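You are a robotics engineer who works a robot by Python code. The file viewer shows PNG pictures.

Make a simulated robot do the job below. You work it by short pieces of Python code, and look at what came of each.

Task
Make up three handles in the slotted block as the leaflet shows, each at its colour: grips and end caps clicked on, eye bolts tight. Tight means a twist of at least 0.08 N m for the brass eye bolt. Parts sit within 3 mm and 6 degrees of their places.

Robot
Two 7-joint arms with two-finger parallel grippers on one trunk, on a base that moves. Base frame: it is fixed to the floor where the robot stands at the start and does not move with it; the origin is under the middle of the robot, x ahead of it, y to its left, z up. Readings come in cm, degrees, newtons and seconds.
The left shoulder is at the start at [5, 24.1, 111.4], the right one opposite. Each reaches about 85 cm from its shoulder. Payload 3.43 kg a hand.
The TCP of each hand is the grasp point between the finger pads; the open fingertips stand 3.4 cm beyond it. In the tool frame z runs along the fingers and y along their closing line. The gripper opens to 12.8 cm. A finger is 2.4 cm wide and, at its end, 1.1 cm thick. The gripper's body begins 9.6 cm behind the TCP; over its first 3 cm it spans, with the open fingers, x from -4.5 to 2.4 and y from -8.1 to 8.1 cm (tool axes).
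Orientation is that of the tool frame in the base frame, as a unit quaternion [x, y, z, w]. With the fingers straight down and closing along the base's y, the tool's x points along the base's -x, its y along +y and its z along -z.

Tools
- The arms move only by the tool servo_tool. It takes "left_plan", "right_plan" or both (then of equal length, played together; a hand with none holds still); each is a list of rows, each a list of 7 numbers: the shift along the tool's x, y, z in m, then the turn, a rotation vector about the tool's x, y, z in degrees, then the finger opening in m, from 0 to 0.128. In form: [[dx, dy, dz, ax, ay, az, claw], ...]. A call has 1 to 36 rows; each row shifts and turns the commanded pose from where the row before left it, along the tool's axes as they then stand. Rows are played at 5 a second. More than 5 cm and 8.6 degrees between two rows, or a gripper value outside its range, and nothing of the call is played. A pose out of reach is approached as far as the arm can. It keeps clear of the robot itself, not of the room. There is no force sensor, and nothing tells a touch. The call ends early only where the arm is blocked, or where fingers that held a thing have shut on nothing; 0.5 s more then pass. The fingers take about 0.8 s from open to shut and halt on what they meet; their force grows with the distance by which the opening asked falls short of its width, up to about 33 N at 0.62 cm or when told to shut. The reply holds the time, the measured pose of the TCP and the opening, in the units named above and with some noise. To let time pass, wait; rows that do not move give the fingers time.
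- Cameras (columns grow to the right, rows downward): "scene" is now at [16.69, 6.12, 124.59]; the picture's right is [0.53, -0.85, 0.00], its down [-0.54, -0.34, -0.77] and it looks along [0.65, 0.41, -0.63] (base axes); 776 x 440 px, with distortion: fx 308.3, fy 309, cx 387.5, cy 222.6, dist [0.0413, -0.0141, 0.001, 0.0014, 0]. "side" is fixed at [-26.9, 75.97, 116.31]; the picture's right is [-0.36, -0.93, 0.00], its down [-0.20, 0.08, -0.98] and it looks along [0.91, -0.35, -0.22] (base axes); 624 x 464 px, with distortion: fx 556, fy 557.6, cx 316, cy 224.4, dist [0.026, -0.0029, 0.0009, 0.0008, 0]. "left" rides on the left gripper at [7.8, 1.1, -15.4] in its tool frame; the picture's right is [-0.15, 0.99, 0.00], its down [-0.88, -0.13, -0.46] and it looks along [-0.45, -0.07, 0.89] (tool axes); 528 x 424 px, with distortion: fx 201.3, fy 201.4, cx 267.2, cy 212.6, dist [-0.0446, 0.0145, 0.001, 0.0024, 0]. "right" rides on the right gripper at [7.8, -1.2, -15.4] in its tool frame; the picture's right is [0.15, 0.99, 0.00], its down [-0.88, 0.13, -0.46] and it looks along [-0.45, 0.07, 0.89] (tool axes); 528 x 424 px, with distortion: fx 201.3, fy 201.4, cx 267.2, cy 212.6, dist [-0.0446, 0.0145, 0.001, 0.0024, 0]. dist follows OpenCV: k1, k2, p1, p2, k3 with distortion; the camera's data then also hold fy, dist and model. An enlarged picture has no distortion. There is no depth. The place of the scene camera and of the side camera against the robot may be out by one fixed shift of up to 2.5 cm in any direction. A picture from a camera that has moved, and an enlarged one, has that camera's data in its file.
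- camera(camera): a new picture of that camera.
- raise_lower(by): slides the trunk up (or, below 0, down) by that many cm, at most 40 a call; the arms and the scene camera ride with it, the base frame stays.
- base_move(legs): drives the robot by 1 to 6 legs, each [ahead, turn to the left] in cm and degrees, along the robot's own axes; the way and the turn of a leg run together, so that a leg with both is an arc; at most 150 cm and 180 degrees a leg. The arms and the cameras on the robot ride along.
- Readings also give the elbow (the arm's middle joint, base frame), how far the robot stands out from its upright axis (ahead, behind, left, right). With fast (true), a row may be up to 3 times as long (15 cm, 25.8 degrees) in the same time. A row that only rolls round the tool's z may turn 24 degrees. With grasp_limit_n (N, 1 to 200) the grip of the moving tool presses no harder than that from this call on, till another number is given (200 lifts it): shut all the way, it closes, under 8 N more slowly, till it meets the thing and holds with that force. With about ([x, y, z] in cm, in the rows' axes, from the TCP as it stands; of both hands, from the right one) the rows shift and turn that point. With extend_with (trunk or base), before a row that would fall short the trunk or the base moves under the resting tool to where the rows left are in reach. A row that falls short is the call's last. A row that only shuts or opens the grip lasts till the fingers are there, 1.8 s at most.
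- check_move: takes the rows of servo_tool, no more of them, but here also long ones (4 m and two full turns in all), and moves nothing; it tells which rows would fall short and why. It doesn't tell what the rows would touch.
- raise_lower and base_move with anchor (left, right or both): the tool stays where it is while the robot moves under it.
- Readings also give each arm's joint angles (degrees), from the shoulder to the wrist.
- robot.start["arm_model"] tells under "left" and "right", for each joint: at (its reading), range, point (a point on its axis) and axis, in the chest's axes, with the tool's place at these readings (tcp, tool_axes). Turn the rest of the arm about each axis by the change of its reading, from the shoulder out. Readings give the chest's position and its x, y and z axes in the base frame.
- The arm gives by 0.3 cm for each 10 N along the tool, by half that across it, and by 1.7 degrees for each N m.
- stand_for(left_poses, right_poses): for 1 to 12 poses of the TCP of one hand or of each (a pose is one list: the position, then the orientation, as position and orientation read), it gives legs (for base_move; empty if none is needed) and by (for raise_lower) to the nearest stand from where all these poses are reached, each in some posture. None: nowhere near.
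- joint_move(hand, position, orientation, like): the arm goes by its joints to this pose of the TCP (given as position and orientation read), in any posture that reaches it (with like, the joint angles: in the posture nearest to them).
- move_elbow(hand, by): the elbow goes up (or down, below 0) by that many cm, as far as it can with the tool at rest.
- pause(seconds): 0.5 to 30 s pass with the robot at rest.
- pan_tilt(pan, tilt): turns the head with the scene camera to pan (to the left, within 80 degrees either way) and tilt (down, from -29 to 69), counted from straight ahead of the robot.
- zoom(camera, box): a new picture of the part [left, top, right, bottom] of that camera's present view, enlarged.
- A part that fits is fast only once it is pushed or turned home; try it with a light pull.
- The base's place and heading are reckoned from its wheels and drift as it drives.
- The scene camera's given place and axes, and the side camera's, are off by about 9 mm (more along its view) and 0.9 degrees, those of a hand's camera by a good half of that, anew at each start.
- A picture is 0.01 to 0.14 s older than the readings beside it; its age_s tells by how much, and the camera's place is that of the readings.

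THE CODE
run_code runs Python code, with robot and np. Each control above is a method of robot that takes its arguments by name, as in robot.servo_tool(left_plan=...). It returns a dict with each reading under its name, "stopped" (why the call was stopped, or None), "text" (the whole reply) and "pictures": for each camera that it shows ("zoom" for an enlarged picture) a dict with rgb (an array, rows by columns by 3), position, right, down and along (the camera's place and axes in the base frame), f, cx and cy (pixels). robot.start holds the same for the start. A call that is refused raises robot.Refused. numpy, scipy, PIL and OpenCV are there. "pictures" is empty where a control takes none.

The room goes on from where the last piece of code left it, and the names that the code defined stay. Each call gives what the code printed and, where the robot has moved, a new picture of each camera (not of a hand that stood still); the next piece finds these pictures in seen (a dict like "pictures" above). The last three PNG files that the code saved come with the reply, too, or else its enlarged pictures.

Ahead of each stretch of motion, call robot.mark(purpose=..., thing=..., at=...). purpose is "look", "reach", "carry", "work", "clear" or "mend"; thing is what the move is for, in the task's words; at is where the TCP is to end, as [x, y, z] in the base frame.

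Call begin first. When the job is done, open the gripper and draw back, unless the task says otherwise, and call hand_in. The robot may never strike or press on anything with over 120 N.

Request:
begin()

```text
The code runs in /workdir/runs/start0.
t: 0.0
left_position: [37.37, 51.49, 108.88]
left_orientation: [0.0, 1.0, 0.0, 0.0]
left_finger_gap: 12.8
left_joint angles: [-3.6, 117.7, 14.0, 86.4, 117.5, -100.5, 3.3]
left_elbow: [7.83, 51.47, 126.27]
right_position: [43.92, 2.38, 108.6]
right_orientation: [0.0, 1.0, 0.0, 0.0]
right_finger_gap: 12.78
right_joint angles: [105.1, 2.4, -70.8, 72.6, 99.4, -113.0, 74.7]
right_elbow: [34.72, -23.49, 120.12]
trunk travel left (down, up): [-28.5, 11.6]
robot x, y, heading: [0.04, -0.27, 0.1]
stands out: [48.5, 28.0, 59.5, 30.2]
chest position: [-0.07, -0.06, 111.39]
chest axes: [[1.0, 0.0, 0.0], [0.0, 1.0, 0.0], [0.0, 0.0, 1.0]]
head pan, tilt: [32.3, 39.3]
at 0 s; pictures: scene, right, left, side
```

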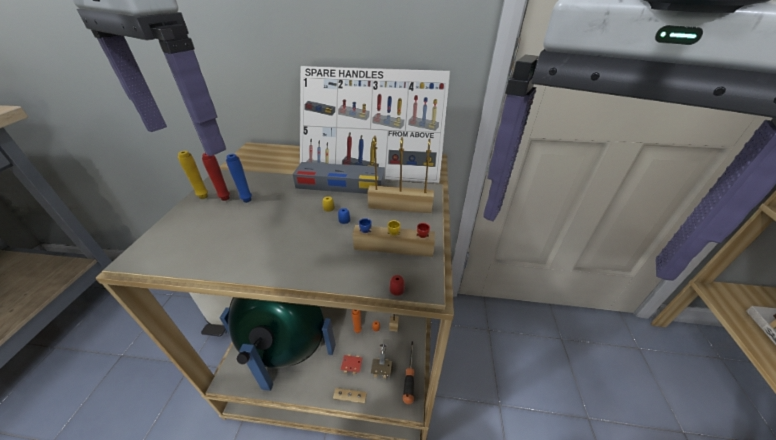

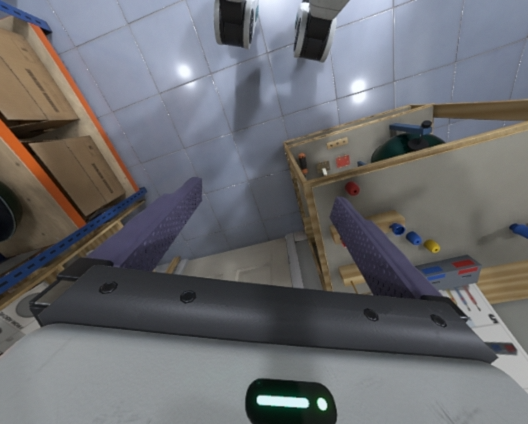

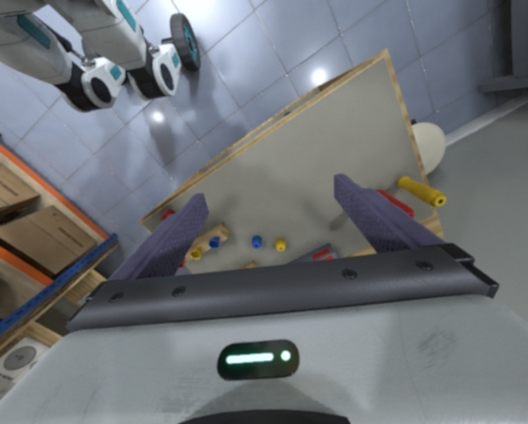

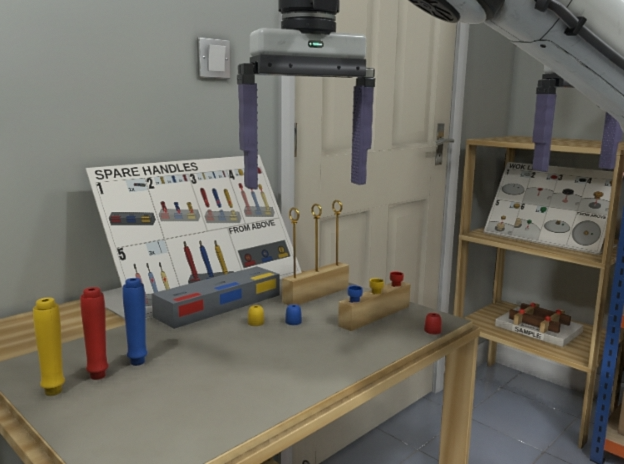

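```python
from PIL import Image
def sv(p,name):
    Image.fromarray(p['rgb']).save(name)
z=robot.zoom(camera='scene',box=[290,60,460,190]); print({k:v for k,v in z['pictures']['zoom'].items() if k!='rgb'}, z['pictures']['zoom']['rgb'].shape)
sv(z['pictures']['zoom'],'a.png')
z=robot.zoom(camera='side',box=[80,145,300,315]); sv(z['pictures']['zoom'],'b.png')
print(robot.start.keys()); print(robot.start['arm_model'])
```

```text
{'position': array([ 16.69,   6.12, 124.59]), 'right': array([ 0.5337, -0.8457,  0.    ]), 'down': array([-0.5361, -0.3383, -0.7734]), 'along': array([ 0.654 ,  0.4127, -0.6339]), 'f': 1062.5, 'cx': 430.9, 'cy': 554.2, 'age_s': 0.033} (443, 776, 3)
dict_keys(['stopped', 'text', 't', 'left_position', 'left_orientation', 'left_finger_gap', 'left_joint angles', 'left_elbow', 'right_position', 'right_orientation', 'right_finger_gap', 'right_joint angles', 'right_elbow', 'trunk travel left (down, up)', 'robot x, y, heading', 'stands out', 'chest position', 'chest axes', 'head pan, tilt', 'pictures', 'arm_model'])
{'left': {'at': [-3.57, 117.75, 13.98, 86.36, 117.49, -100.45, 3.35], 'range': [[-66.0, 170.0], [-23.0, 147.0], [-147.0, 147.0], [2.0, 144.0], [-164.0, 164.0], [-115.0, 115.0], [-172.0, 172.0]], 'point': [[5.0, 17.67, 0.0], [5.0, 24.11, 0.0], [5.27, 32.35, 4.32], [7.86, 51.33, 14.71], [17.22, 52.57, 17.37], [37.25, 51.42, 21.08], [37.25, 51.42, 15.58]], 'axis': [[0.0, -1.0, 0.0], [0.9981, 0.0, -0.0623], [-0.029, -0.885, -0.4646], [0.1876, 0.4518, -0.8722], [-0.9817, 0.0561, -0.1821], [-0.057, -0.9984, -0.0002], [-0.0007, -0.0002, 1.0]], 'slides': [False, False, False, False, False, False, False], 'tcp': [37.26, 51.43, -2.52], 'tool_axes': [[-1.0, -0.0014, -0.0007], [-0.0014, 1.0, 0.0002], [0.0007, 0.0002, -1.0]]}, 'right': {'at': [105.08, 2.4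, -70.76, 72.59, 99.36, -113.03, 74.69], 'range': [[-66.0, 170.0], [-23.0, 147.0], [-147.0, 147.0], [2.0, 144.0], [-164.0, 164.0], [-115.0, 115.0], [-172.0, 172.0]], 'point': [[5.0, -17.68, 0.0], [5.0, -24.12, 0.0], [13.97, -24.5, 2.42], [34.81, -23.52, 8.72], [39.01, -15.65, 12.77], [43.98, 2.46, 20.75], [43.98, 2.46, 15.25]], 'axis': [[0.0, -1.0, 0.0], [0.2602, 0.0, -0.9656], [0.9647, -0.0418, 0.26], [-0.259, -0.3293, 0.908], [0.2432, 0.8876, 0.3912], [0.9645, -0.2643, 0.0001], [0.0001, 0.0001, -1.0]], 'slides': [False, False, False, False, False, False, False], 'tcp': [43.98, 2.46, -2.85], 'tool_axes': [[-1.0, 0.0002, -0.0001], [0.0002, 1.0, 0.0001], [0.0001, 0.0001, -1.0]]}}
at 0 s; pictures: a.png, b.png
```

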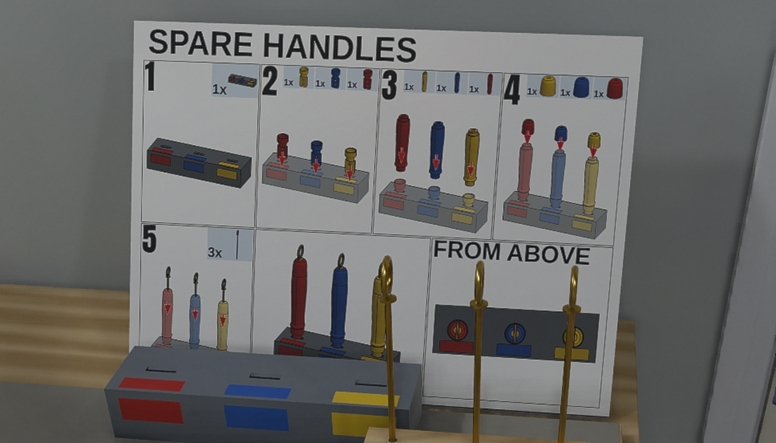

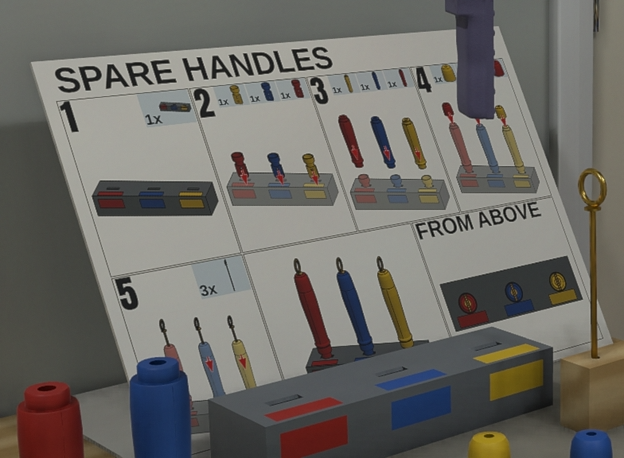

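```python
def zm(cam,box,name):
    z=robot.zoom(camera=cam,box=box)['pictures']['zoom']; sv(z,name); return z
zm('scene',[335,75,410,125],'a.png');
zm('scene',[380,78,455,132],'b.png');
zm('scene',[298,122,385,172],'c.png');
```

```text
at 0 s; pictures: a.png, b.png, c.png
```

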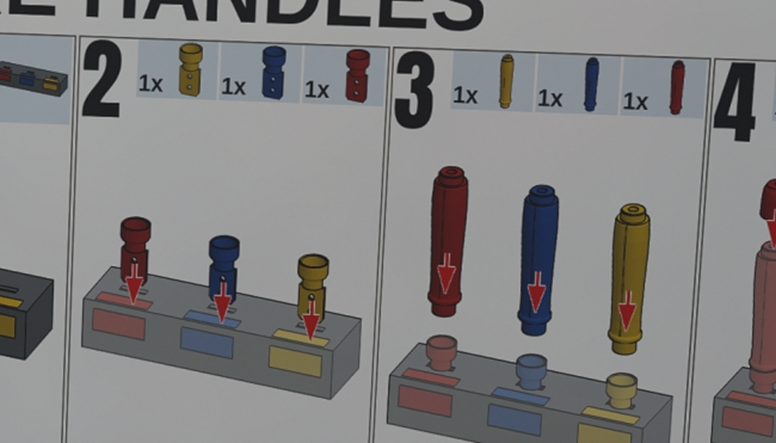

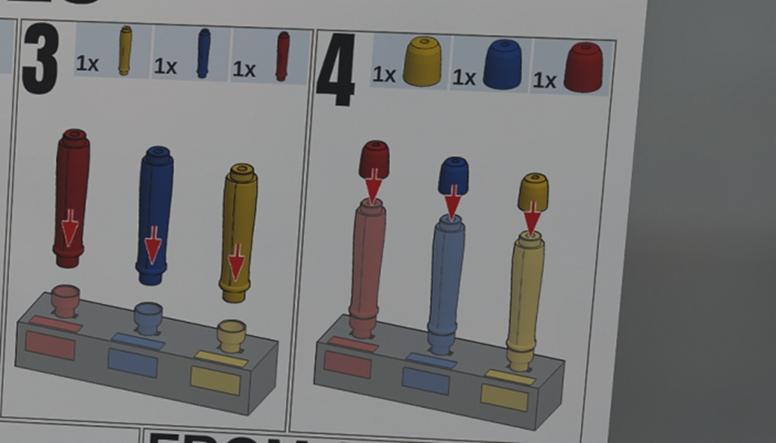

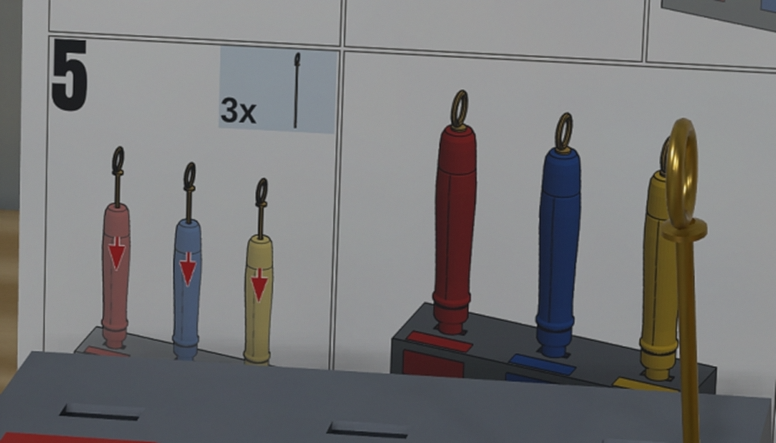

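```python
zm('scene',[345,205,445,262],'a.png');
zm('side',[325,255,429,333],'b.png');
zm('side',[20,265,190,400],'c.png');
```

```text
at 0 s; pictures: a.png, b.png, c.png
```

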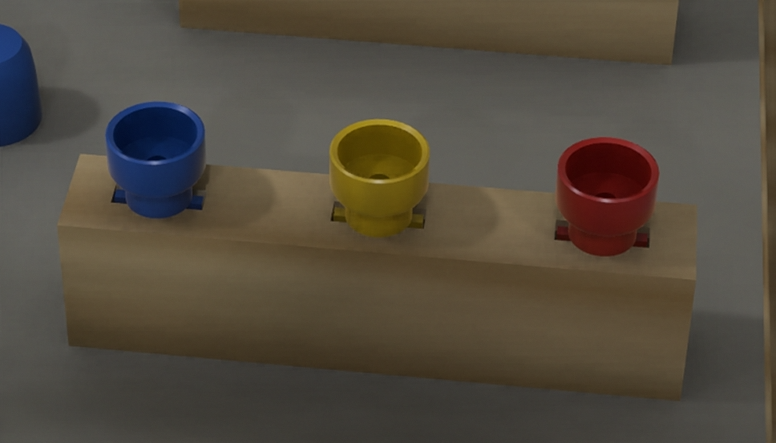

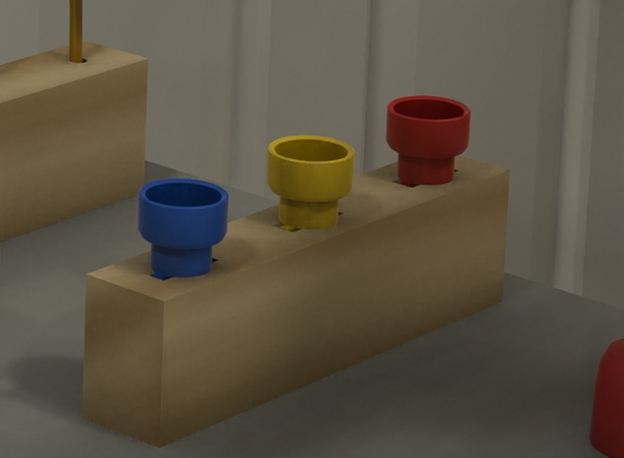

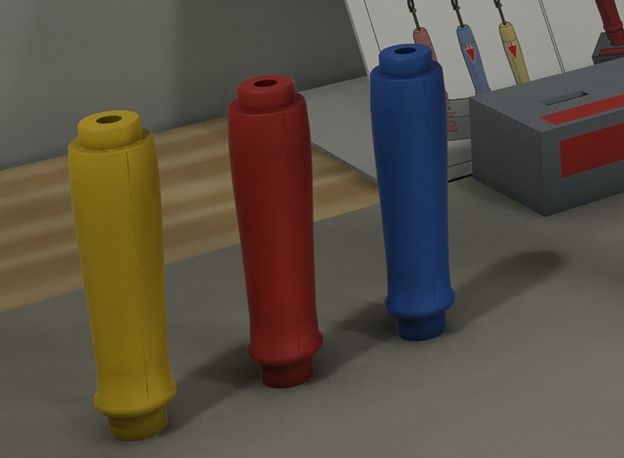

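```python
zm('scene',[380,125,450,172],'a.png');
zm('scene',[288,155,392,200],'b.png');
zm('side',[270,190,380,310],'c.png');
```

```text
at 0 s; pictures: a.png, b.png, c.png
```

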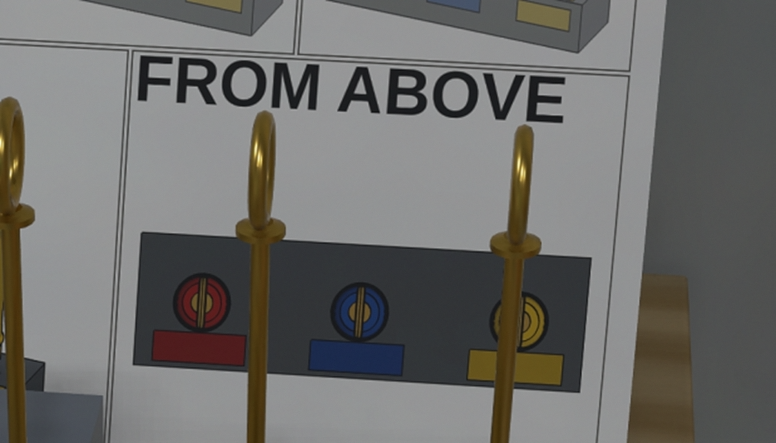

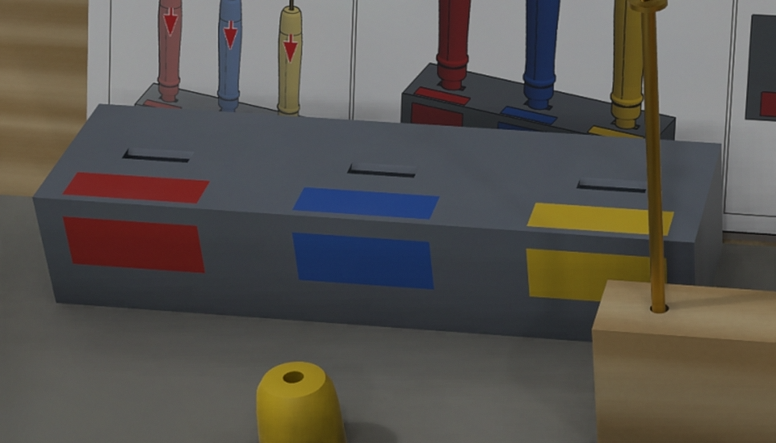

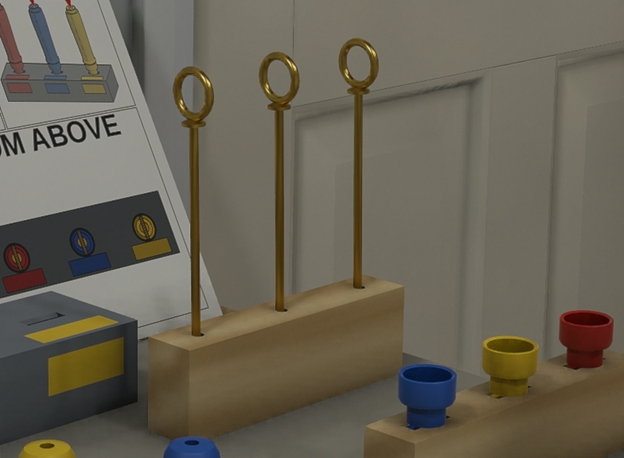

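```python
import cv2, pickle
from scipy.spatial.transform import Rotation as Rot
from scipy.optimize import least_squares
np.set_printoptions(precision=3,suppress=True,linewidth=160)
for k,p in robot.start['pictures'].items(): print(k,{a:b for a,b in p.items() if a!='rgb'})
Z={}
def zm(cam,box,name,key=None):
    r=robot.zoom(camera=cam,box=[int(round(b)) for b in box]); z=r['pictures']['zoom']; z['cam']=cam; z['r']={k:v for k,v in r.items() if k!='pictures'}
    if name: sv(z,name)
    if key: Z[key]=z
    return z
z=zm('left',[160,180,360,290],'a.png','L0')
print(z['r'])
zm('right',[330,170,490,300],'b.png','R0')
zm('left',[360,160,460,240],'c.png','L0b');
```

```text
scene {'position': array([ 16.69,   6.12, 124.59]), 'right': array([ 0.534, -0.846,  0.   ]), 'down': array([-0.536, -0.338, -0.773]), 'along': array([ 0.654,  0.413, -0.634]), 'f': 308.3, 'cx': 387.5, 'cy': 222.6, 'fy': 309.0, 'dist': array([ 0.041, -0.014,  0.001,  0.001,  0.   ]), 'model': 'radial', 'age_s': 0.033}
right {'position': array([ 36.12,   1.34, 123.83]), 'right': array([-0.146,  0.989, -0.   ]), 'down': array([0.88 , 0.13 , 0.456]), 'along': array([ 0.451,  0.067, -0.89 ]), 'f': 201.3, 'cx': 267.2, 'cy': 212.6, 'fy': 201.4, 'dist': array([-0.045,  0.015,  0.001,  0.002,  0.   ]), 'model': 'radial', 'age_s': 0.03}
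left {'position': array([ 29.58,  52.46, 124.37]), 'right': array([0.145, 0.989, 0.001]), 'down': array([ 0.88 , -0.13 ,  0.457]), 'along': array([ 0.452, -0.066, -0.89 ]), 'f': 201.3, 'cx': 267.2, 'cy': 212.6, 'fy': 201.4, 'dist': array([-0.045,  0.015,  0.001,  0.002,  0.   ]), 'model': 'radial', 'age_s': 0.048}
side {'position': array([-26.9 ,  75.97, 116.31]), 'right': array([-0.36 , -0.933,  0.   ]), 'down': array([-0.203,  0.078, -0.976]), 'along': array([ 0.911, -0.351, -0.218]), 'f': 556.0, 'cx': 316.0, 'cy': 224.4, 'fy': 557.6, 'dist': array([ 0.026, -0.003,  0.001,  0.001,  0.   ]), 'model': 'radial', 'age_s': 0.032}
{'stopped': None, 'text': '2.60 times; it has an f, cx and cy of its own', '2.60 times; it has an f, cx and cy of its own': ''}
at 0 s; pictures: a.png, b.png, c.png
```

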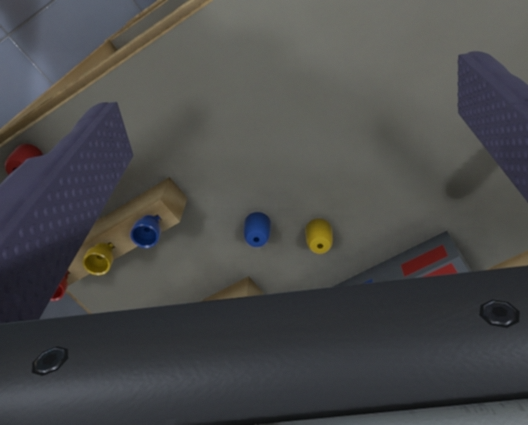

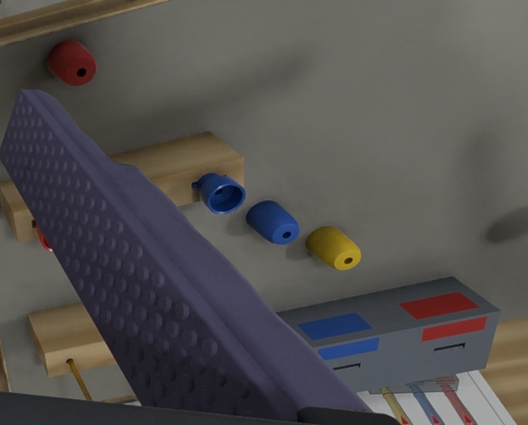

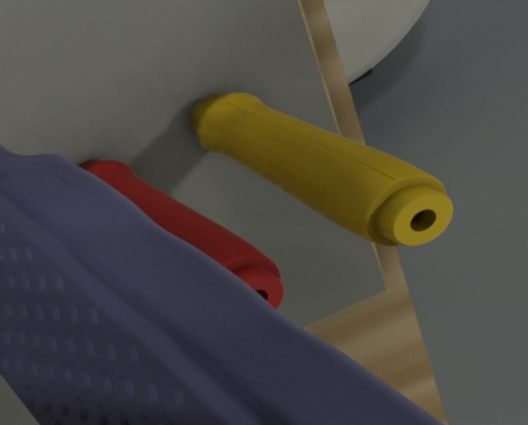

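```python
def Rc(p): 
    M=np.array([p['right'],p['down'],p['along']]).T
    U,_,Vt=np.linalg.svd(M); return U@Vt
def nrm(p,u,v):
    if 'dist' in p:
        K=np.array([[p['f'],0,p['cx']],[0,p['fy'],p['cy']],[0,0,1.]])
        x,y=cv2.undistortPoints(np.array([[[u,v]]],float),K,np.array(p['dist'])).ravel()
    else: x,y=(u-p['cx'])/p['f'],(v-p['cy'])/p['f']
    return np.array([x,y,1.])
def ray(p,u,v):
    d=Rc(p)@nrm(p,u,v); return np.array(p['position'],float),d/np.linalg.norm(d)
def proj(p,P):
    c=Rc(p).T@(np.array(P,float)-p['position'])
    if 'dist' in p:
        K=np.array([[p['f'],0,p['cx']],[0,p['fy'],p['cy']],[0,0,1.]])
        return cv2.projectPoints(c[None],np.zeros(3),np.zeros(3),K,np.array(p['dist']))[0].ravel()
    return np.array([p['cx']+p['f']*c[0]/c[2],p['cy']+p['f']*c[1]/c[2]])
def tri(rays):
    A=np.zeros((3,3));b=np.zeros(3)
    for o,d in rays:
        M=np.eye(3)-np.outer(d,d);A+=M;b+=M@o
    P=np.linalg.solve(A,b)
    return P,[float(np.linalg.norm(np.cross(P-o,d)).round(2)) for o,d in rays]
S0=robot.start['pictures']
rough={'capY':((328,199),(256,307)),'capB':((344,211),(293,306)),'capR':((397,279),(434,316)),
'gY':((184,154),(45,302)),'gR':((208,155),(92,291)),'gB':((232,157),(133,281)),
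'sB':((365,222),(355,288)),'sY':((394,224),(377,281)),'sR':((424,227),(397,274)),
'e1':((374,143),(295,215)),'e2':((401,146),(317,211)),'e3':((430,147),(338,207)),
'slotR':((307,172),(186,290)),'slotY':((368,176),(258,271)),'tblR':((453,309),(478,325))}
RP={}
for k,(a,b) in rough.items():
    P,e=tri([ray(S0['scene'],*a),ray(S0['side'],*b)]);RP[k]=P;print(k,P,e)
```

```text
capY [62.4   52.548 80.716] [0.41, 0.41]
capB [60.806 46.238 80.583] [0.44, 0.44]
capR [49.553 24.781 80.217] [0.05, 0.05]
gY [48.505 83.778 90.519] [0.63, 0.63]
gR [51.074 78.281 90.552] [0.51, 0.51]
gB [53.542 72.846 90.518] [0.54, 0.54]
sB [56.144 36.551 84.394] [0.24, 0.24]
sY [58.694 31.059 84.332] [0.11, 0.11]
sR [61.276 25.495 84.228] [0.13, 0.13]
e1 [69.336 42.919 95.12 ] [0.31, 0.31]
e2 [71.852 37.478 94.913] [0.43, 0.43]
e3 [74.724 31.825 94.868] [0.37, 0.37]
slotR [67.044 63.594 83.24 ] [0.91, 0.91]
slotY [74.322 48.704 82.981] [0.81, 0.81]
tblR [51.696 14.025 76.288] [0.14, 0.14]
at 0 s; pictures: none, as the robot has not moved
```

```python
pts={'tblR':[('scene',453,310),('side',479,324),('right',307,183),('left',140,220)],
'tblL':[('scene',97,278),('left',386,49)],
'leafTL':[('scene',301,66),('side',86,168)],'leafTR':[('scene',449,71),('side',259,154)],
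'leafBR':[('scene',439,181),('side',301,273)],
'kneeL':[('right',312,60),('left',150,98)],'kneeR':[('right',234,47),('left',88,110)],
'footR':[('scene',426,439),('right',285,142)]}
for k,o in pts.items():
    P,e=tri([ray(S0[c],u,v) for c,u,v in o]);RP[k]=P;print(k,P,e)
zm('left',[0,0,220,130],'a.png');zm('right',[190,0,370,80],'b.png');
zm('scene',[345,76,385,96],'c.png');
```

```text
tblR [51.019 13.767 76.594] [0.37, 0.35, 0.58, 0.11]
tblL [21.525 76.925 76.32 ] [0.59, 0.59]
leafTL [ 85.221  78.51  103.392] [0.53, 0.53]
leafTR [102.25   40.621 103.356] [0.41, 0.41]
leafBR [89.885 34.627 77.065] [0.06, 0.06]
kneeL [19.491 13.124 46.404] [0.11, 0.11]
kneeR [ 19.229 -11.914  44.635] [0.2, 0.2]
footR [49.357 12.909 15.718] [0.43, 0.43]
at 0 s; pictures: a.png, b.png, c.png
```

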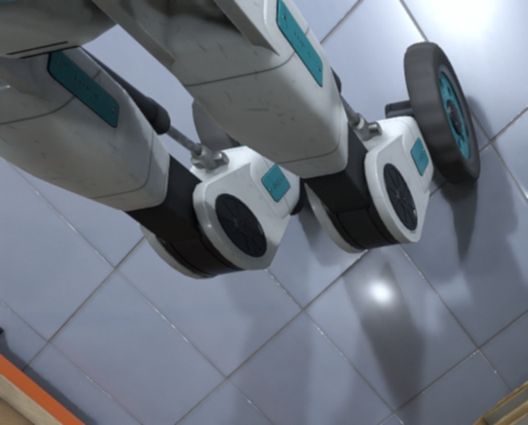

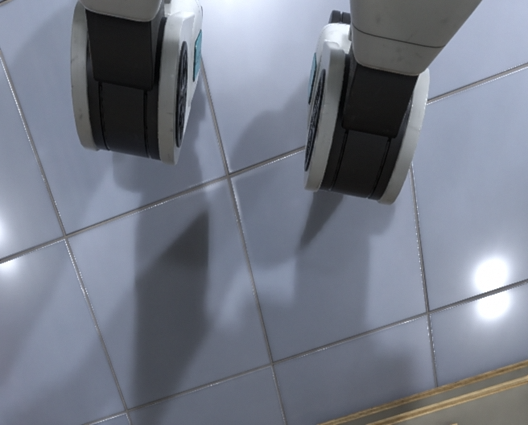

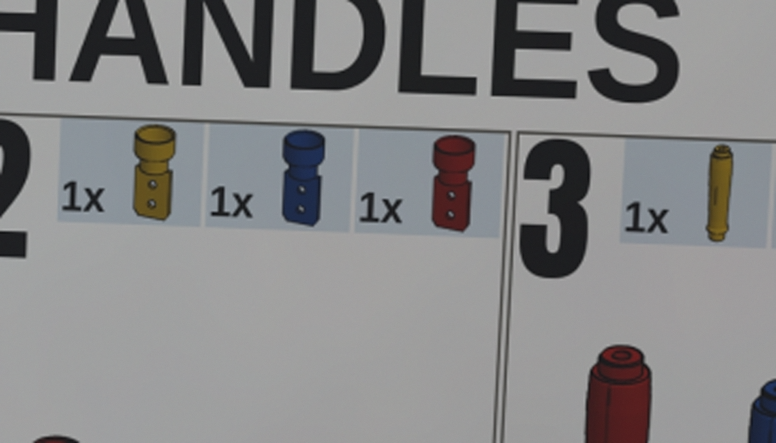

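```python
AM=robot.start['arm_model']
def fk(hand,q):
    m=AM[hand];R=np.eye(3);t=np.zeros(3);pts=[]
    for i in range(7):
        a=np.array(m['axis'][i]);a=a/np.linalg.norm(a);p=np.array(m['point'][i])
        pts.append(R@p+t)
        Ri=Rot.from_rotvec(a*np.radians(q[i]-m['at'][i])).as_matrix()
        t=t+R@(p-Ri@p);R=R@Ri
    return R@np.array(m['tcp'])+t,R@np.array(m['tool_axes']).T,pts
def Rdown(yaw,pitch=0):
    return (Rot.from_euler('z',yaw,degrees=True)*Rot.from_euler('y',-pitch,degrees=True)*Rot.from_quat([0,1,0,0])).as_matrix()
def ik(hand,P,R,q0):
    m=AM[hand];lo,hi=np.array(m['range']).T
    def f(q):
        p,Rr,_=fk(hand,q)
        return np.r_[p-P,np.degrees(Rot.from_matrix(Rr@R.T).as_rotvec()),0.002*(q-q0)]
    s=least_squares(f,np.clip(q0,lo+1,hi-1),bounds=(lo,hi));return s.x,np.linalg.norm(s.fun[:6])
d=RP['tblL']-RP['tblR'];print('table yaw',np.degrees(np.arctan2(-d[0],d[1])))
m=AM['left'];print(np.linalg.norm(np.array(m['point'][3])-m['point'][1]),np.linalg.norm(np.array(m['point'][5])-m['point'][3]))
def test(x,y,h,zc):
    Rb=Rot.from_euler('z',h,degrees=True).as_matrix();q=np.array(m['at'])
    for k,z in [('sR',86),('slotR',86),('slotY',86),('gY',90),('capR',82),('e3',97),('e3',119),('slotY',119),('slotR',119),('slotR',102)]:
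        P=Rb.T@(np.r_[RP[k][:2],z]-[x,y,zc]);q,e=ik('left',P,Rb.T@Rdown(25),q);print(k,z,q.round(0),round(e,2),fk('left',q)[2][3].round(0))
test(28,13,25,122);print();test(24,14,10,122)
poses=[list(np.r_[RP[k][:2],z])+list(Rot.from_matrix(Rdown(25)).as_quat()) for k,z in [('sR',86),('slotR',86),('slotY',86),('gY',90),('capR',82),('e3',97),('slotY',119),('slotR',119)]]
print(robot.stand_for(left_poses=[[float(a) for a in p] for p in poses])['text'])
```

```text
table yaw 25.03179466852273
31.072368754248522 30.072530655067926
sR 86 [-66. 147.  54. 127.  93. -55.  87.] 17.09 [30. 40. 10.]
slotR 86 [-66. 147.  29.  83. 124. -49.  26.] 5.74 [30. 40.  9.]
slotY 86 [-66. 147.  44.  96. 109. -53.  49.] 13.28 [30. 40. 10.]
gY 90 [-66. 126.  23.  62. 129. -59. -11.] 0.0 [23. 49.  6.]
capR 82 [-66. 147.  45. 140.  79. -51. 103.] 15.69 [30. 40. 10.]
e3 97 [-66. 147.  65. 108. 106. -68.  68.] 16.9 [30. 39. 10.]
e3 119 [-65. 147.  90.  98. 112. -94.  67.] 16.38 [30. 39. 11.]
slotY 119 [ -66.  147.   87.   79.  108. -100.   48.] 8.55 [30. 39. 11.]
slotR 119 [ -66.  147.   85.   56.  102. -108.   24.] 0.27 [30. 39. 11.]
slotR 102 [-66. 145.  53.  70. 117. -77.  26.] 0.0 [30. 41. 10.]

sR 86 [-66. 147.  49. 122.  94. -53.  96.] 11.49 [30. 40. 10.]
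slotR 86 [-66. 147.  11.  76. 145. -42.  16.] 0.01 [30. 41.  9.]
slotY 86 [-66. 147.  33.  88. 118. -49.  49.] 6.23 [30. 40.  9.]
gY 90 [-52.  96.  31.  72. 101. -71.  -1.] 0.0 [ 9. 55.  1.]
capR 82 [-66. 147.  41. 137.  78. -49. 115.] 11.97 [30. 40. 10.]
e3 97 [-66. 147.  60.  98. 108. -68.  72.] 9.38 [30. 40. 10.]
e3 119 [ -66.  147.   89.   87.  110. -100.   71.] 8.87 [30. 39. 11.]
slotY 119 [ -66.  147.   87.   64.  104. -107.   47.] 0.74 [30. 39. 11.]
slotR 119 [ -63.  129.   85.   66.   99. -111.   31.] 0.0 [24. 47.  9.]
slotR 102 [-66. 123.  60.  80. 104. -83.  34.] 0.0 [22. 49.  7.]
legs: [[0.0, 45.0], [21.21, 0.0], [0.0, -75.0]]
by: 10.0
at 0 s; pictures: scene, side
```

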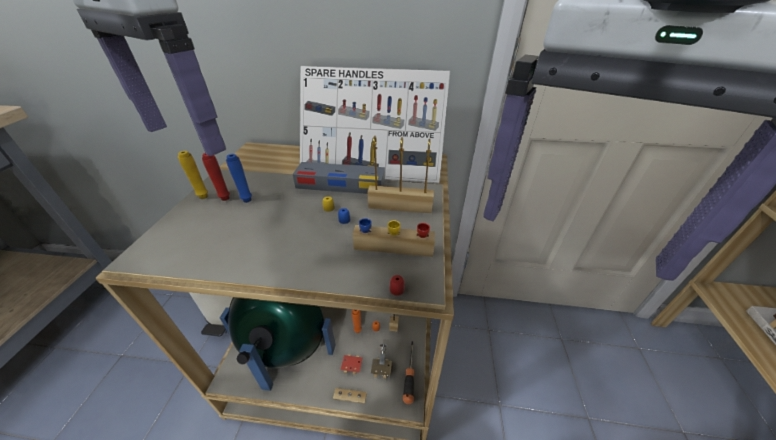

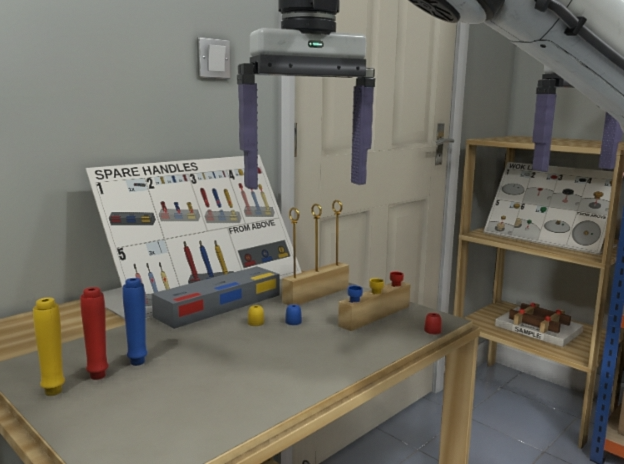

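```python
def ik2(hand,P,R,q0,elz=None):
    m=AM[hand];lo,hi=np.array(m['range']).T
    def f(q):
        p,Rr,pts=fk(hand,q)
        r=np.r_[p-P,np.degrees(Rot.from_matrix(Rr@R.T).as_rotvec()),0.002*(q-q0),0.02*max(0,abs(q[5])-100)]
        return r
    s=least_squares(f,np.clip(q0,lo+1,hi-1),bounds=(lo,hi));return s.x,np.linalg.norm(s.fun[:6])
def test(x,y,h,zc):
    Rb=Rot.from_euler('z',h,degrees=True).as_matrix();q0=np.array([90,30,-75,70,85,-90,0.])
    d=np.array([x,y])-RP['tblR'][:2];n=np.array([.906,.423]);print('robot u',d@n,'knee u',(d+Rb[:2,:2]@[20,17])@n,'sh u,v',(d+Rb[:2,:2]@[5,24.1])@n,(d+Rb[:2,:2]@[5,24.1])@[-.423,.906])
    for k,z in [('sR',86),('slotR',86),('slotY',86),('gY',90),('capR',82),('e3',97),('e3',119),('slotY',119),('slotR',119),('slotR',102)]:
        P=Rb.T@(np.r_[RP[k][:2],z]-[x,y,zc]);q,e=ik2('left',P,Rb.T@Rdown(25),q0);print(k,z,q.round(0),round(e,2),fk('left',q)[2][3].round(0))
test(29,13.5,25,122);print();test(24,14,10,122);print();test(19,13,0,122)
```

```text
robot u -20.062467099929325 knee u -0.056726675248612274 sh u,v -15.051582425487476 33.16653831081023
sR 86 [ 63.   9. -85. 102.  63. -95.  90.] 0.0 [ 33.  27. -14.]
slotR 86 [ 72.  40. -82.  70.  78. -82.  30.] 0.0 [29. 42. -8.]
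slotY 86 [ 73.  19. -83.  65.  75. -84.  45.] 0.0 [34. 33. -9.]
gY 90 [ 73.  68. -82.  66.  87. -81.  -3.] 0.0 [18. 52. -4.]
capR 82 [  48.   17.  -90.  121.   49. -100.  101.] 0.0 [ 27.  31. -20.]
e3 97 [ 83.   4. -82.  72.  81. -95.  67.] 0.0 [36. 24. -4.]
e3 119 [ 117.   -1.  -94.   56.  116. -101.   59.] 0.0 [33. 21. 14.]
slotY 119 [ 118.   14. -103.   54.  115. -101.   39.] 0.0 [32. 30. 14.]
slotR 119 [ 122.   33. -111.   60.  114. -102.   24.] 0.0 [28. 40. 14.]
slotR 102 [ 87.  42. -78.  74.  85. -99.  32.] 0.0 [29. 43. -1.]

robot u -24.38096709992933 knee u -0.6599637128011562 sh u,v -13.30463490657247 33.61661603093445
sR 86 [ 63.  22. -82. 104.  65. -93.  94.] 0.0 [ 31.  34. -13.]
slotR 86 [ 70.  57. -82.  76.  82. -79.  34.] 0.0 [23. 49. -6.]
slotY 86 [ 71.  36. -82.  71.  77. -83.  50.] 0.0 [30. 41. -8.]
gY 90 [ 74.  87. -89.  72.  94. -76.  -0.] 0.0 [ 9. 55. -1.]
capR 82 [ 46.  26. -82. 123.  49. -99. 105.] 0.0 [ 26.  36. -20.]
e3 97 [ 82.  19. -80.  76.  81. -95.  71.] 0.0 [35. 32. -4.]
e3 119 [ 118.   13.  -99.   61.  115. -101.   63.] 0.0 [32. 29. 14.]
slotY 119 [ 121.   30. -108.   61.  114. -101.   44.] 0.0 [29. 38. 14.]
slotR 119 [ 131.   48. -121.   66.  113. -102.   28.] 0.0 [22. 46. 14.]
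slotR 102 [ 86.  59. -77.  80.  86. -99.  35.] 0.0 [22. 50. -1.]

robot u -29.33396709992933 knee u -4.022967099929326 sh u,v -14.609667099929327 32.56835320221373
sR 86 [ 64.  34. -80. 103.  68. -90.  93.] 0.0 [ 29.  40. -12.]
slotR 86 [ 69.  65. -83.  71.  86. -76.  31.] 0.0 [19. 51. -5.]
slotY 86 [ 71.  45. -81.  67.  79. -81.  46.] 0.0 [27. 45. -7.]
gY 90 [ 75.  93. -94.  66.  99. -74.  -4.] 0.0 [ 5. 55. -0.]
capR 82 [ 48.  37. -80. 123.  53. -94. 106.] 0.0 [ 24.  41. -17.]
e3 97 [ 82.  30. -79.  74.  81. -95.  68.] 0.0 [33. 38. -4.]
e3 119 [ 119.   23. -105.   59.  115. -101.   60.] 0.0 [31. 34. 14.]
slotY 119 [ 124.   38. -116.   57.  114. -102.   40.] 0.0 [27. 42. 14.]
slotR 119 [ 138.   54. -132.   61.  113. -102.   24.] 0.0 [19. 48. 13.]
slotR 102 [ 86.  68. -77.  76.  86. -98.  32.] 0.0 [18. 52. -1.]
at 0 s; pictures: none, as the robot has not moved
```

```python
SZ={'scene':(776,440),'side':(624,464),'left':(528,424),'right':(528,424)}
def cam(c):
    r=robot.camera(camera=c);p=r['pictures'][c];p['cam']=c;return p
for i in range(4):
    r=robot.camera(camera='left');p=r['pictures']['left'];print(p['position'],p['along'],r['text'][:100])
def snap(p,P,s=6,uv=None):
    c=p['cam'];W,H=SZ[c];u,v=proj(p,P) if uv is None else uv;w,h=W/s,H/s
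    l=min(max(u-w/2,0),W-w);t=min(max(v-h/2,0),H-h)
    return zm(c,[l,t,l+w,t+h],None)
def crop(z,uv,r=60,k=3,marks=()):
    u,v=int(round(uv[0])),int(round(uv[1]));im=np.pad(z['rgb'],((r+600,r+600),(r+600,r+600),(0,0)))[v+600:v+600+2*r,u+600:u+600+2*r]
    im=cv2.resize(im,None,fx=k,fy=k,interpolation=cv2.INTER_CUBIC)
    for m_ in marks:
        x,y=(m_[0]-u+r+.5)*k-.5,(m_[1]-v+r+.5)*k-.5
        cv2.circle(im,(int(x*16),int(y*16)),20,(0,255,0),-1,cv2.LINE_AA,4)
    return im
def sheet(ims,name,n=4):
    h=max(i.shape[0] for i in ims);w=max(i.shape[1] for i in ims);rows=(len(ims)+n-1)//n
    o=np.zeros((rows*h,min(n,len(ims))*w,3),np.uint8)
    for i,im in enumerate(ims): o[i//n*h:i//n*h+im.shape[0],i%n*w:i%n*w+im.shape[1]]=im
    Image.fromarray(o).save(name)
RP['slotB']=(RP['slotR']+RP['slotY'])/2
V={}  # (view,feature)->zoom
def grab(view,c,keys,PP=None):
    PP=PP or RP
    p=cam(c);V[view]={'full':p};W,H=SZ[c]
    for k in keys:
        u,v=proj(p,PP[k])
        if 0<u<W and 0<v<H: V[view][k]=snap(p,PP[k])
keys=['capY','capB','capR','gY','gR','gB','sB','sY','sR','e1','e2','e3','slotR','slotB','slotY','leafTL','leafTR','leafBR','tblR','tblL']
for c in ['scene','side','left','right']: grab(c+'0',c,keys)
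def lab(im,t): cv2.putText(im,t,(3,14),0,0.5,(255,255,255),1);return im
for c,n in [('scene0','a.png'),('side0','b.png'),('right0','c.png')]:
    sheet([lab(crop(z,proj(z,RP[k]),r=110,k=1,marks=[proj(z,RP[k])]),k) for k,z in V[c].items() if k!='full'],n,5)
```

```text
[ 29.58  52.46 124.37] [ 0.452 -0.066 -0.89 ] taken
[ 29.58  52.46 124.37] [ 0.452 -0.066 -0.89 ] taken
[ 29.58  52.46 124.37] [ 0.452 -0.066 -0.89 ] taken
[ 29.58  52.46 124.37] [ 0.452 -0.066 -0.89 ] taken
at 0 s; pictures: a.png, b.png, c.png
```

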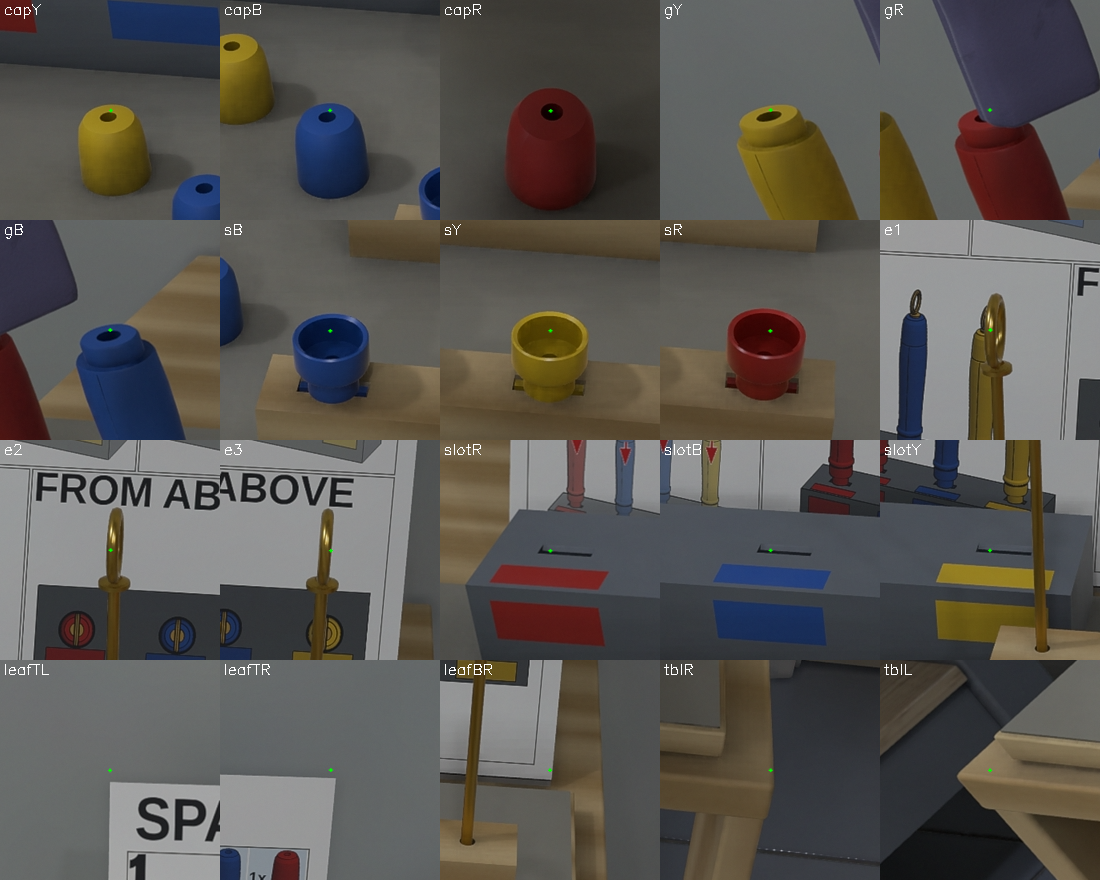

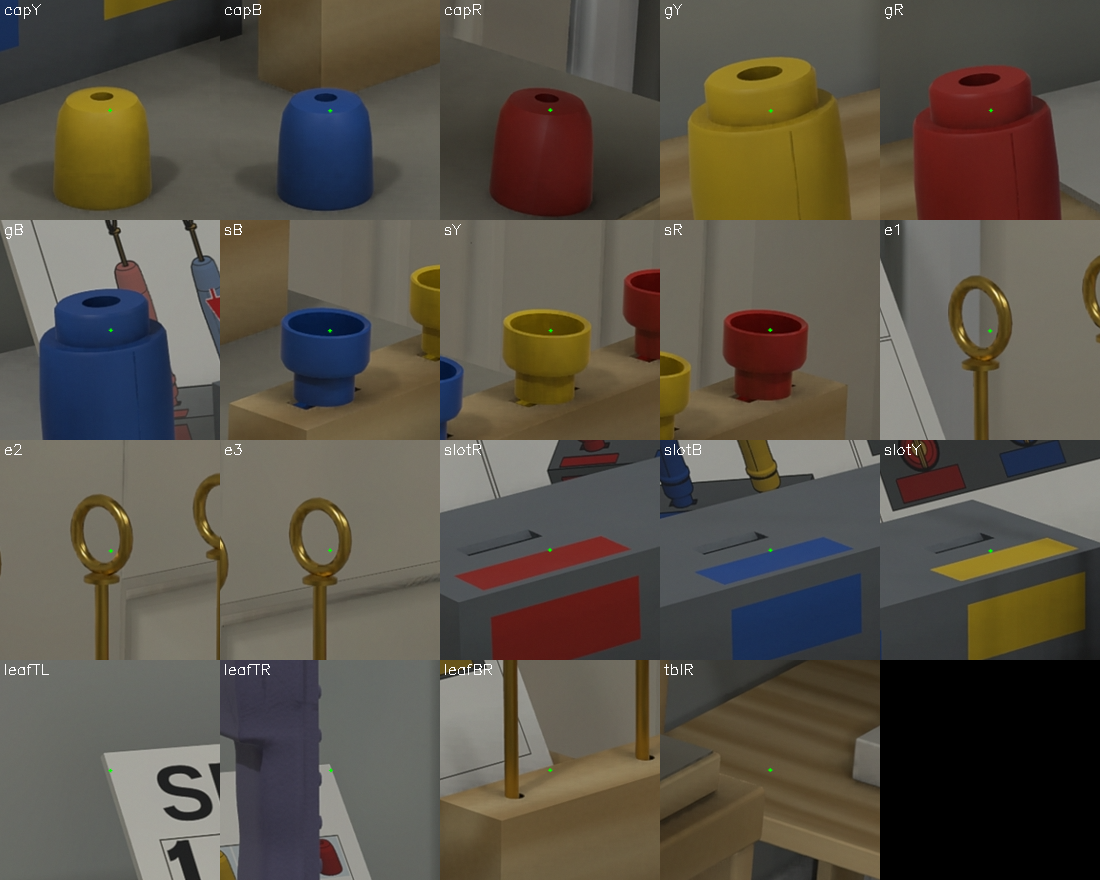

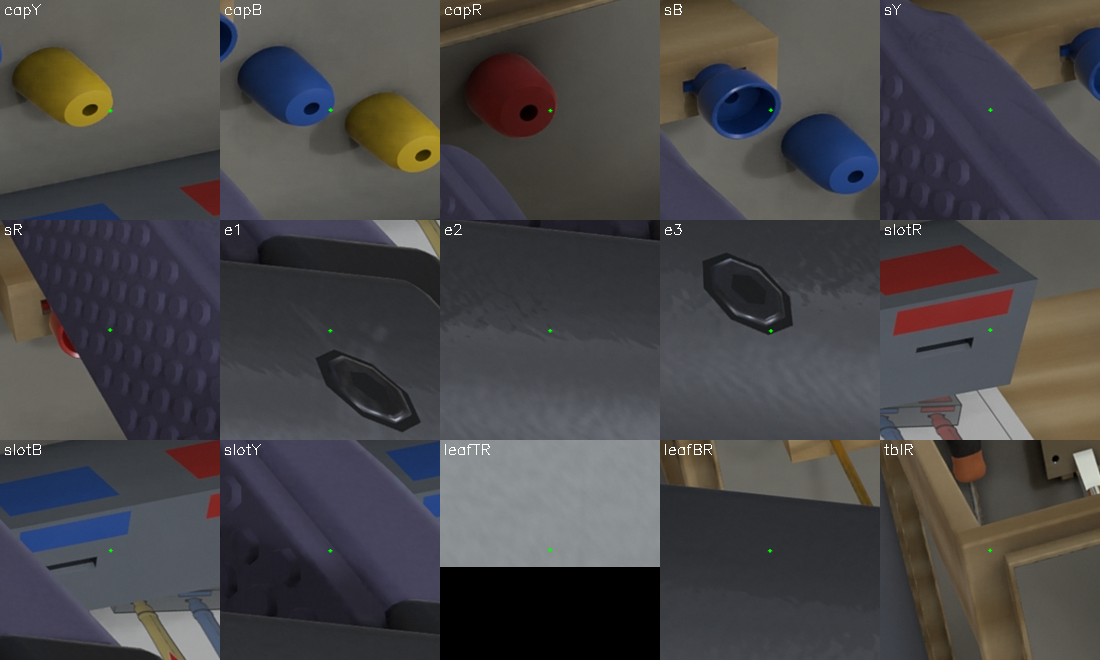

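```python
robot.mark(purpose='reach',thing='red socket (handle parts on the table)',at=[61.3,25.5,100])
r=robot.raise_lower(by=10.5);print(r['text'])
zm('left',[0,0,220,130],'a.png','kL');zm('right',[190,0,370,110],'b.png','kR');
```

```text
t: 1.8
left_position: [37.27, 51.44, 119.26]
left_orientation: [0.0, 1.0, 0.0, 0.0]
left_finger_gap: 12.8
left_joint angles: [-3.6, 117.8, 13.9, 86.4, 117.5, -100.4, 3.3]
left_elbow: [8.03, 51.55, 136.63]
right_position: [43.88, 2.33, 118.98]
right_orientation: [0.0, 1.0, 0.0, 0.0]
right_finger_gap: 12.78
right_joint angles: [105.2, 2.4, -70.9, 72.6, 99.5, -112.9, 74.7]
right_elbow: [34.99, -23.33, 130.75]
trunk travel left (down, up): [-39.0, 1.1]
robot x, y, heading: [0.04, -0.27, 0.1]
stands out: [48.5, 28.0, 59.5, 30.2]
chest position: [0.07, 0.05, 121.83]
chest axes: [[1.0, 0.0, -0.0002], [0.0, 1.0, -0.0001], [0.0002, 0.0001, 1.0]]
head pan, tilt: [32.3, 39.3]
at 2 s; pictures: scene, right, left, side, a.png, b.png
```

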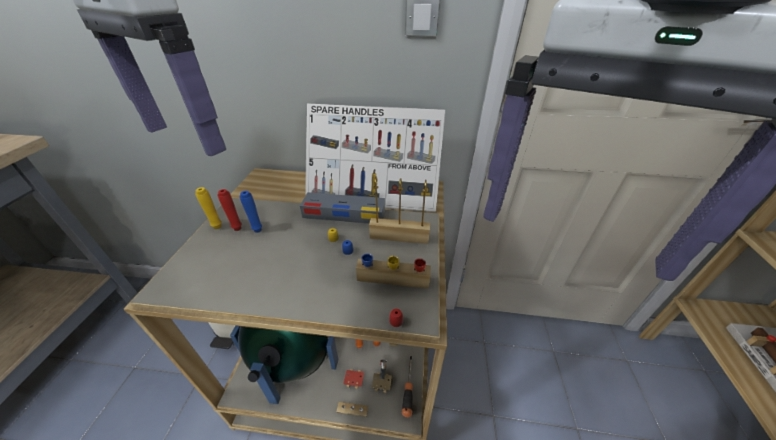

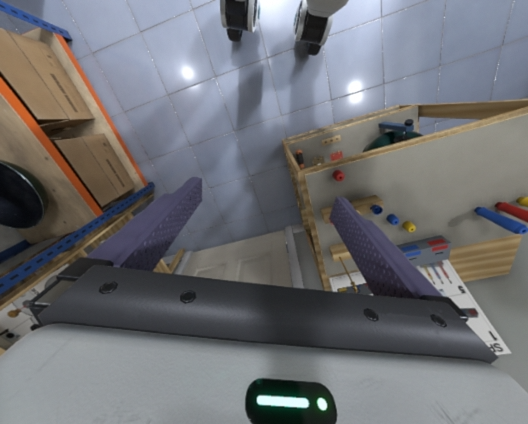

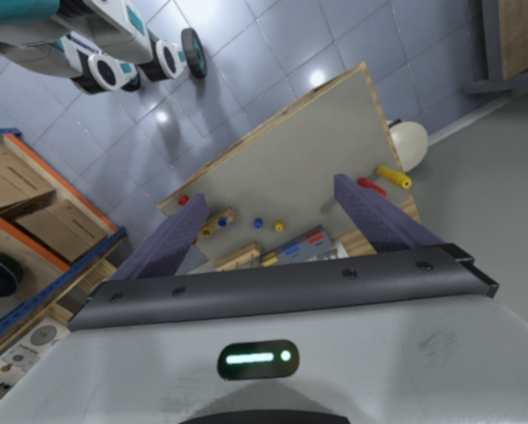

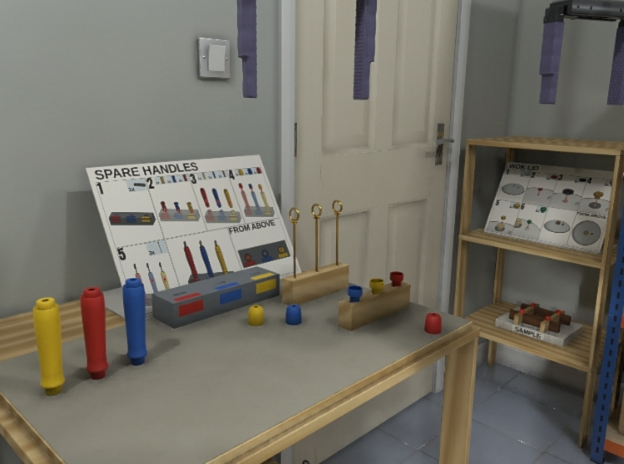

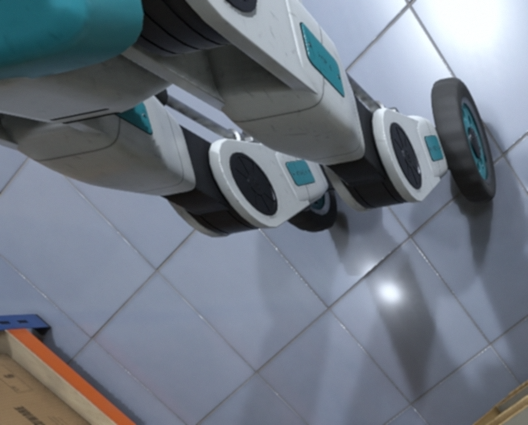

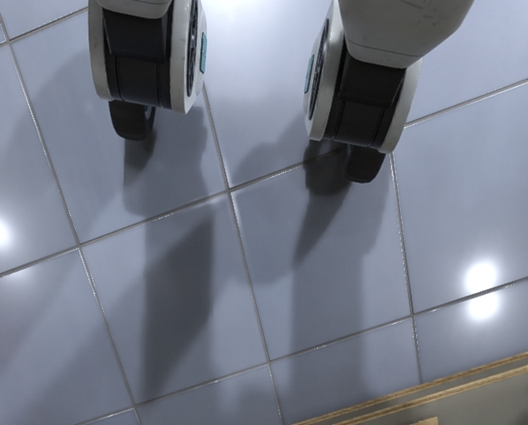

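```python
for c in ['scene','left','right']: grab(c+'1',c,keys)
print(tri([ray(Z['kL'],385,205),ray(Z['kR'],358,148)]),tri([ray(Z['kL'],225,234),ray(Z['kR'],140,107)]),tri([ray(Z['kL'],478,200),ray(Z['kR'],362,182)]))
for v in ['scene0','scene1','left0','left1','right0','right1']: print(v,V[v]['full']['position'],V[v]['full']['along'].tolist())
p=cam('side');print(p['position'],p['along'].tolist(),V['side0']['full']['along'].tolist())
test(24,14,12,121.9)
```

```text
(array([12.701, 13.651, 45.655]), [0.23, 0.23]) (array([ 13.19, -12.52,  47.69]), [0.07, 0.07]) (array([ 8.519, 19.983, 13.096]), [0.44, 0.44])
scene0 [ 16.69   6.12 124.59] [0.654, 0.4127, -0.6339]
scene1 [ 16.72   6.13 135.01] [0.6538, 0.4127, -0.6342]
left0 [ 29.58  52.46 124.37] [0.4519, -0.0659, -0.8896]
left1 [ 29.56  52.43 134.63] [0.4521, -0.0673, -0.8894]
right0 [ 36.12   1.34 123.83] [0.4513, 0.0665, -0.8899]
right1 [ 36.09   1.32 134.43] [0.4509, 0.0668, -0.89]
[-26.9   75.97 116.31] [0.9106, -0.3513, -0.2178] [0.9106, -0.3513, -0.2178]
robot u -24.38096709992933 knee u -1.0663961354128595 sh u,v -14.078363760694437 33.98978673875202
sR 86 [ 63.  20. -82. 102.  65. -93.  93.] 0.0 [ 32.  33. -13.]
slotR 86 [ 70.  53. -82.  73.  81. -79.  33.] 0.0 [24. 48. -6.]
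slotY 86 [ 72.  32. -82.  68.  77. -83.  48.] 0.0 [31. 39. -8.]
gY 90 [ 73.  83. -87.  71.  93. -77.   0.] 0.0 [10. 55. -2.]
capR 82 [ 46.  24. -83. 121.  50. -99. 104.] 0.0 [ 26.  35. -20.]
e3 97 [ 83.  16. -81.  73.  81. -95.  69.] 0.0 [35. 31. -4.]
e3 119 [ 118.   10.  -99.   58.  115. -101.   61.] 0.0 [32. 28. 14.]
slotY 119 [ 120.   26. -108.   57.  115. -101.   42.] 0.0 [30. 36. 14.]
slotR 119 [ 129.   45. -119.   63.  114. -102.   27.] 0.0 [24. 45. 14.]
slotR 102 [ 86.  56. -77.  78.  86. -99.  35.] 0.0 [24. 49. -1.]
at 2 s; pictures: 164_zoom.png, 165_zoom.png, 166_zoom.png
```

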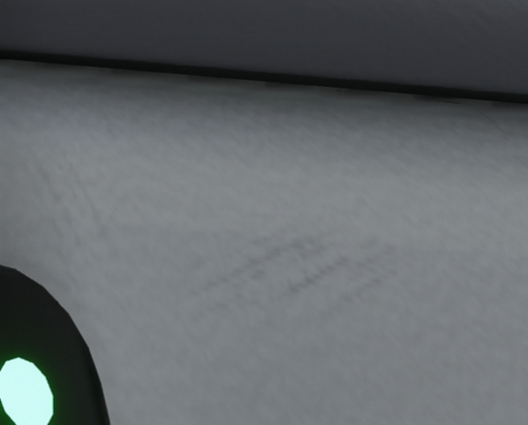

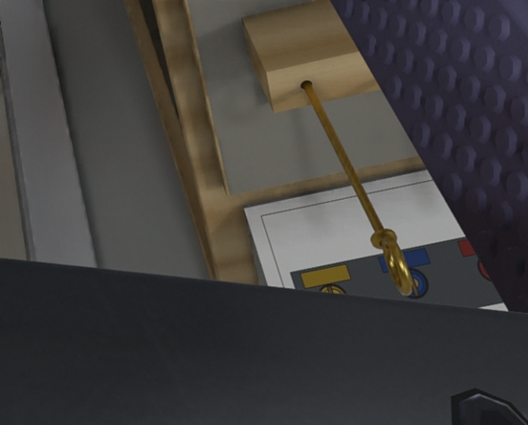

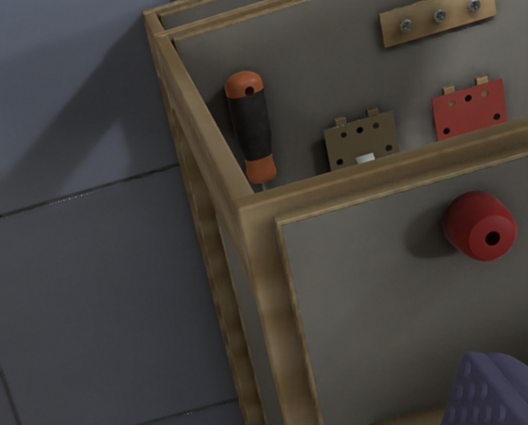

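```python
robot.mark(purpose='reach',thing='handle parts on the table',at=[49.5,71.5,119.3])
r=robot.base_move(legs=[[3,35],[19,0],[5.5,-23]]);print(r['text'])
```

```text
t: 8.3
left_position: [29.4, 75.85, 119.4]
left_orientation: [-0.236, 0.972, 0.0, 0.001]
left_finger_gap: 12.8
left_joint angles: [-3.6, 117.8, 14.0, 86.3, 117.6, -100.5, 3.3]
left_elbow: [3.19, 61.99, 136.63]
right_position: [57.79, 35.37, 119.01]
right_orientation: [-0.236, 0.972, 0.0, 0.0]
right_finger_gap: 12.78
right_joint angles: [105.2, 2.3, -70.9, 72.5, 99.5, -113.0, 74.6]
right_elbow: [61.18, 8.37, 130.75]
trunk travel left (down, up): [-38.9, 1.2]
robot x, y, heading: [19.79, 13.18, 27.1]
stands out: [48.5, 28.0, 59.5, 30.2]
chest position: [19.75, 13.04, 121.82]
chest axes: [[0.8889, 0.4582, 0.0], [-0.4582, 0.8889, 0.0], [0.0, 0.0, 1.0]]
head pan, tilt: [32.3, 39.3]
stopped in leg 3: the robot was blocked (the scanner: something stands in the base's way); the commanded pose is now the measured one
at 8 s; pictures: scene, right, left, side
```

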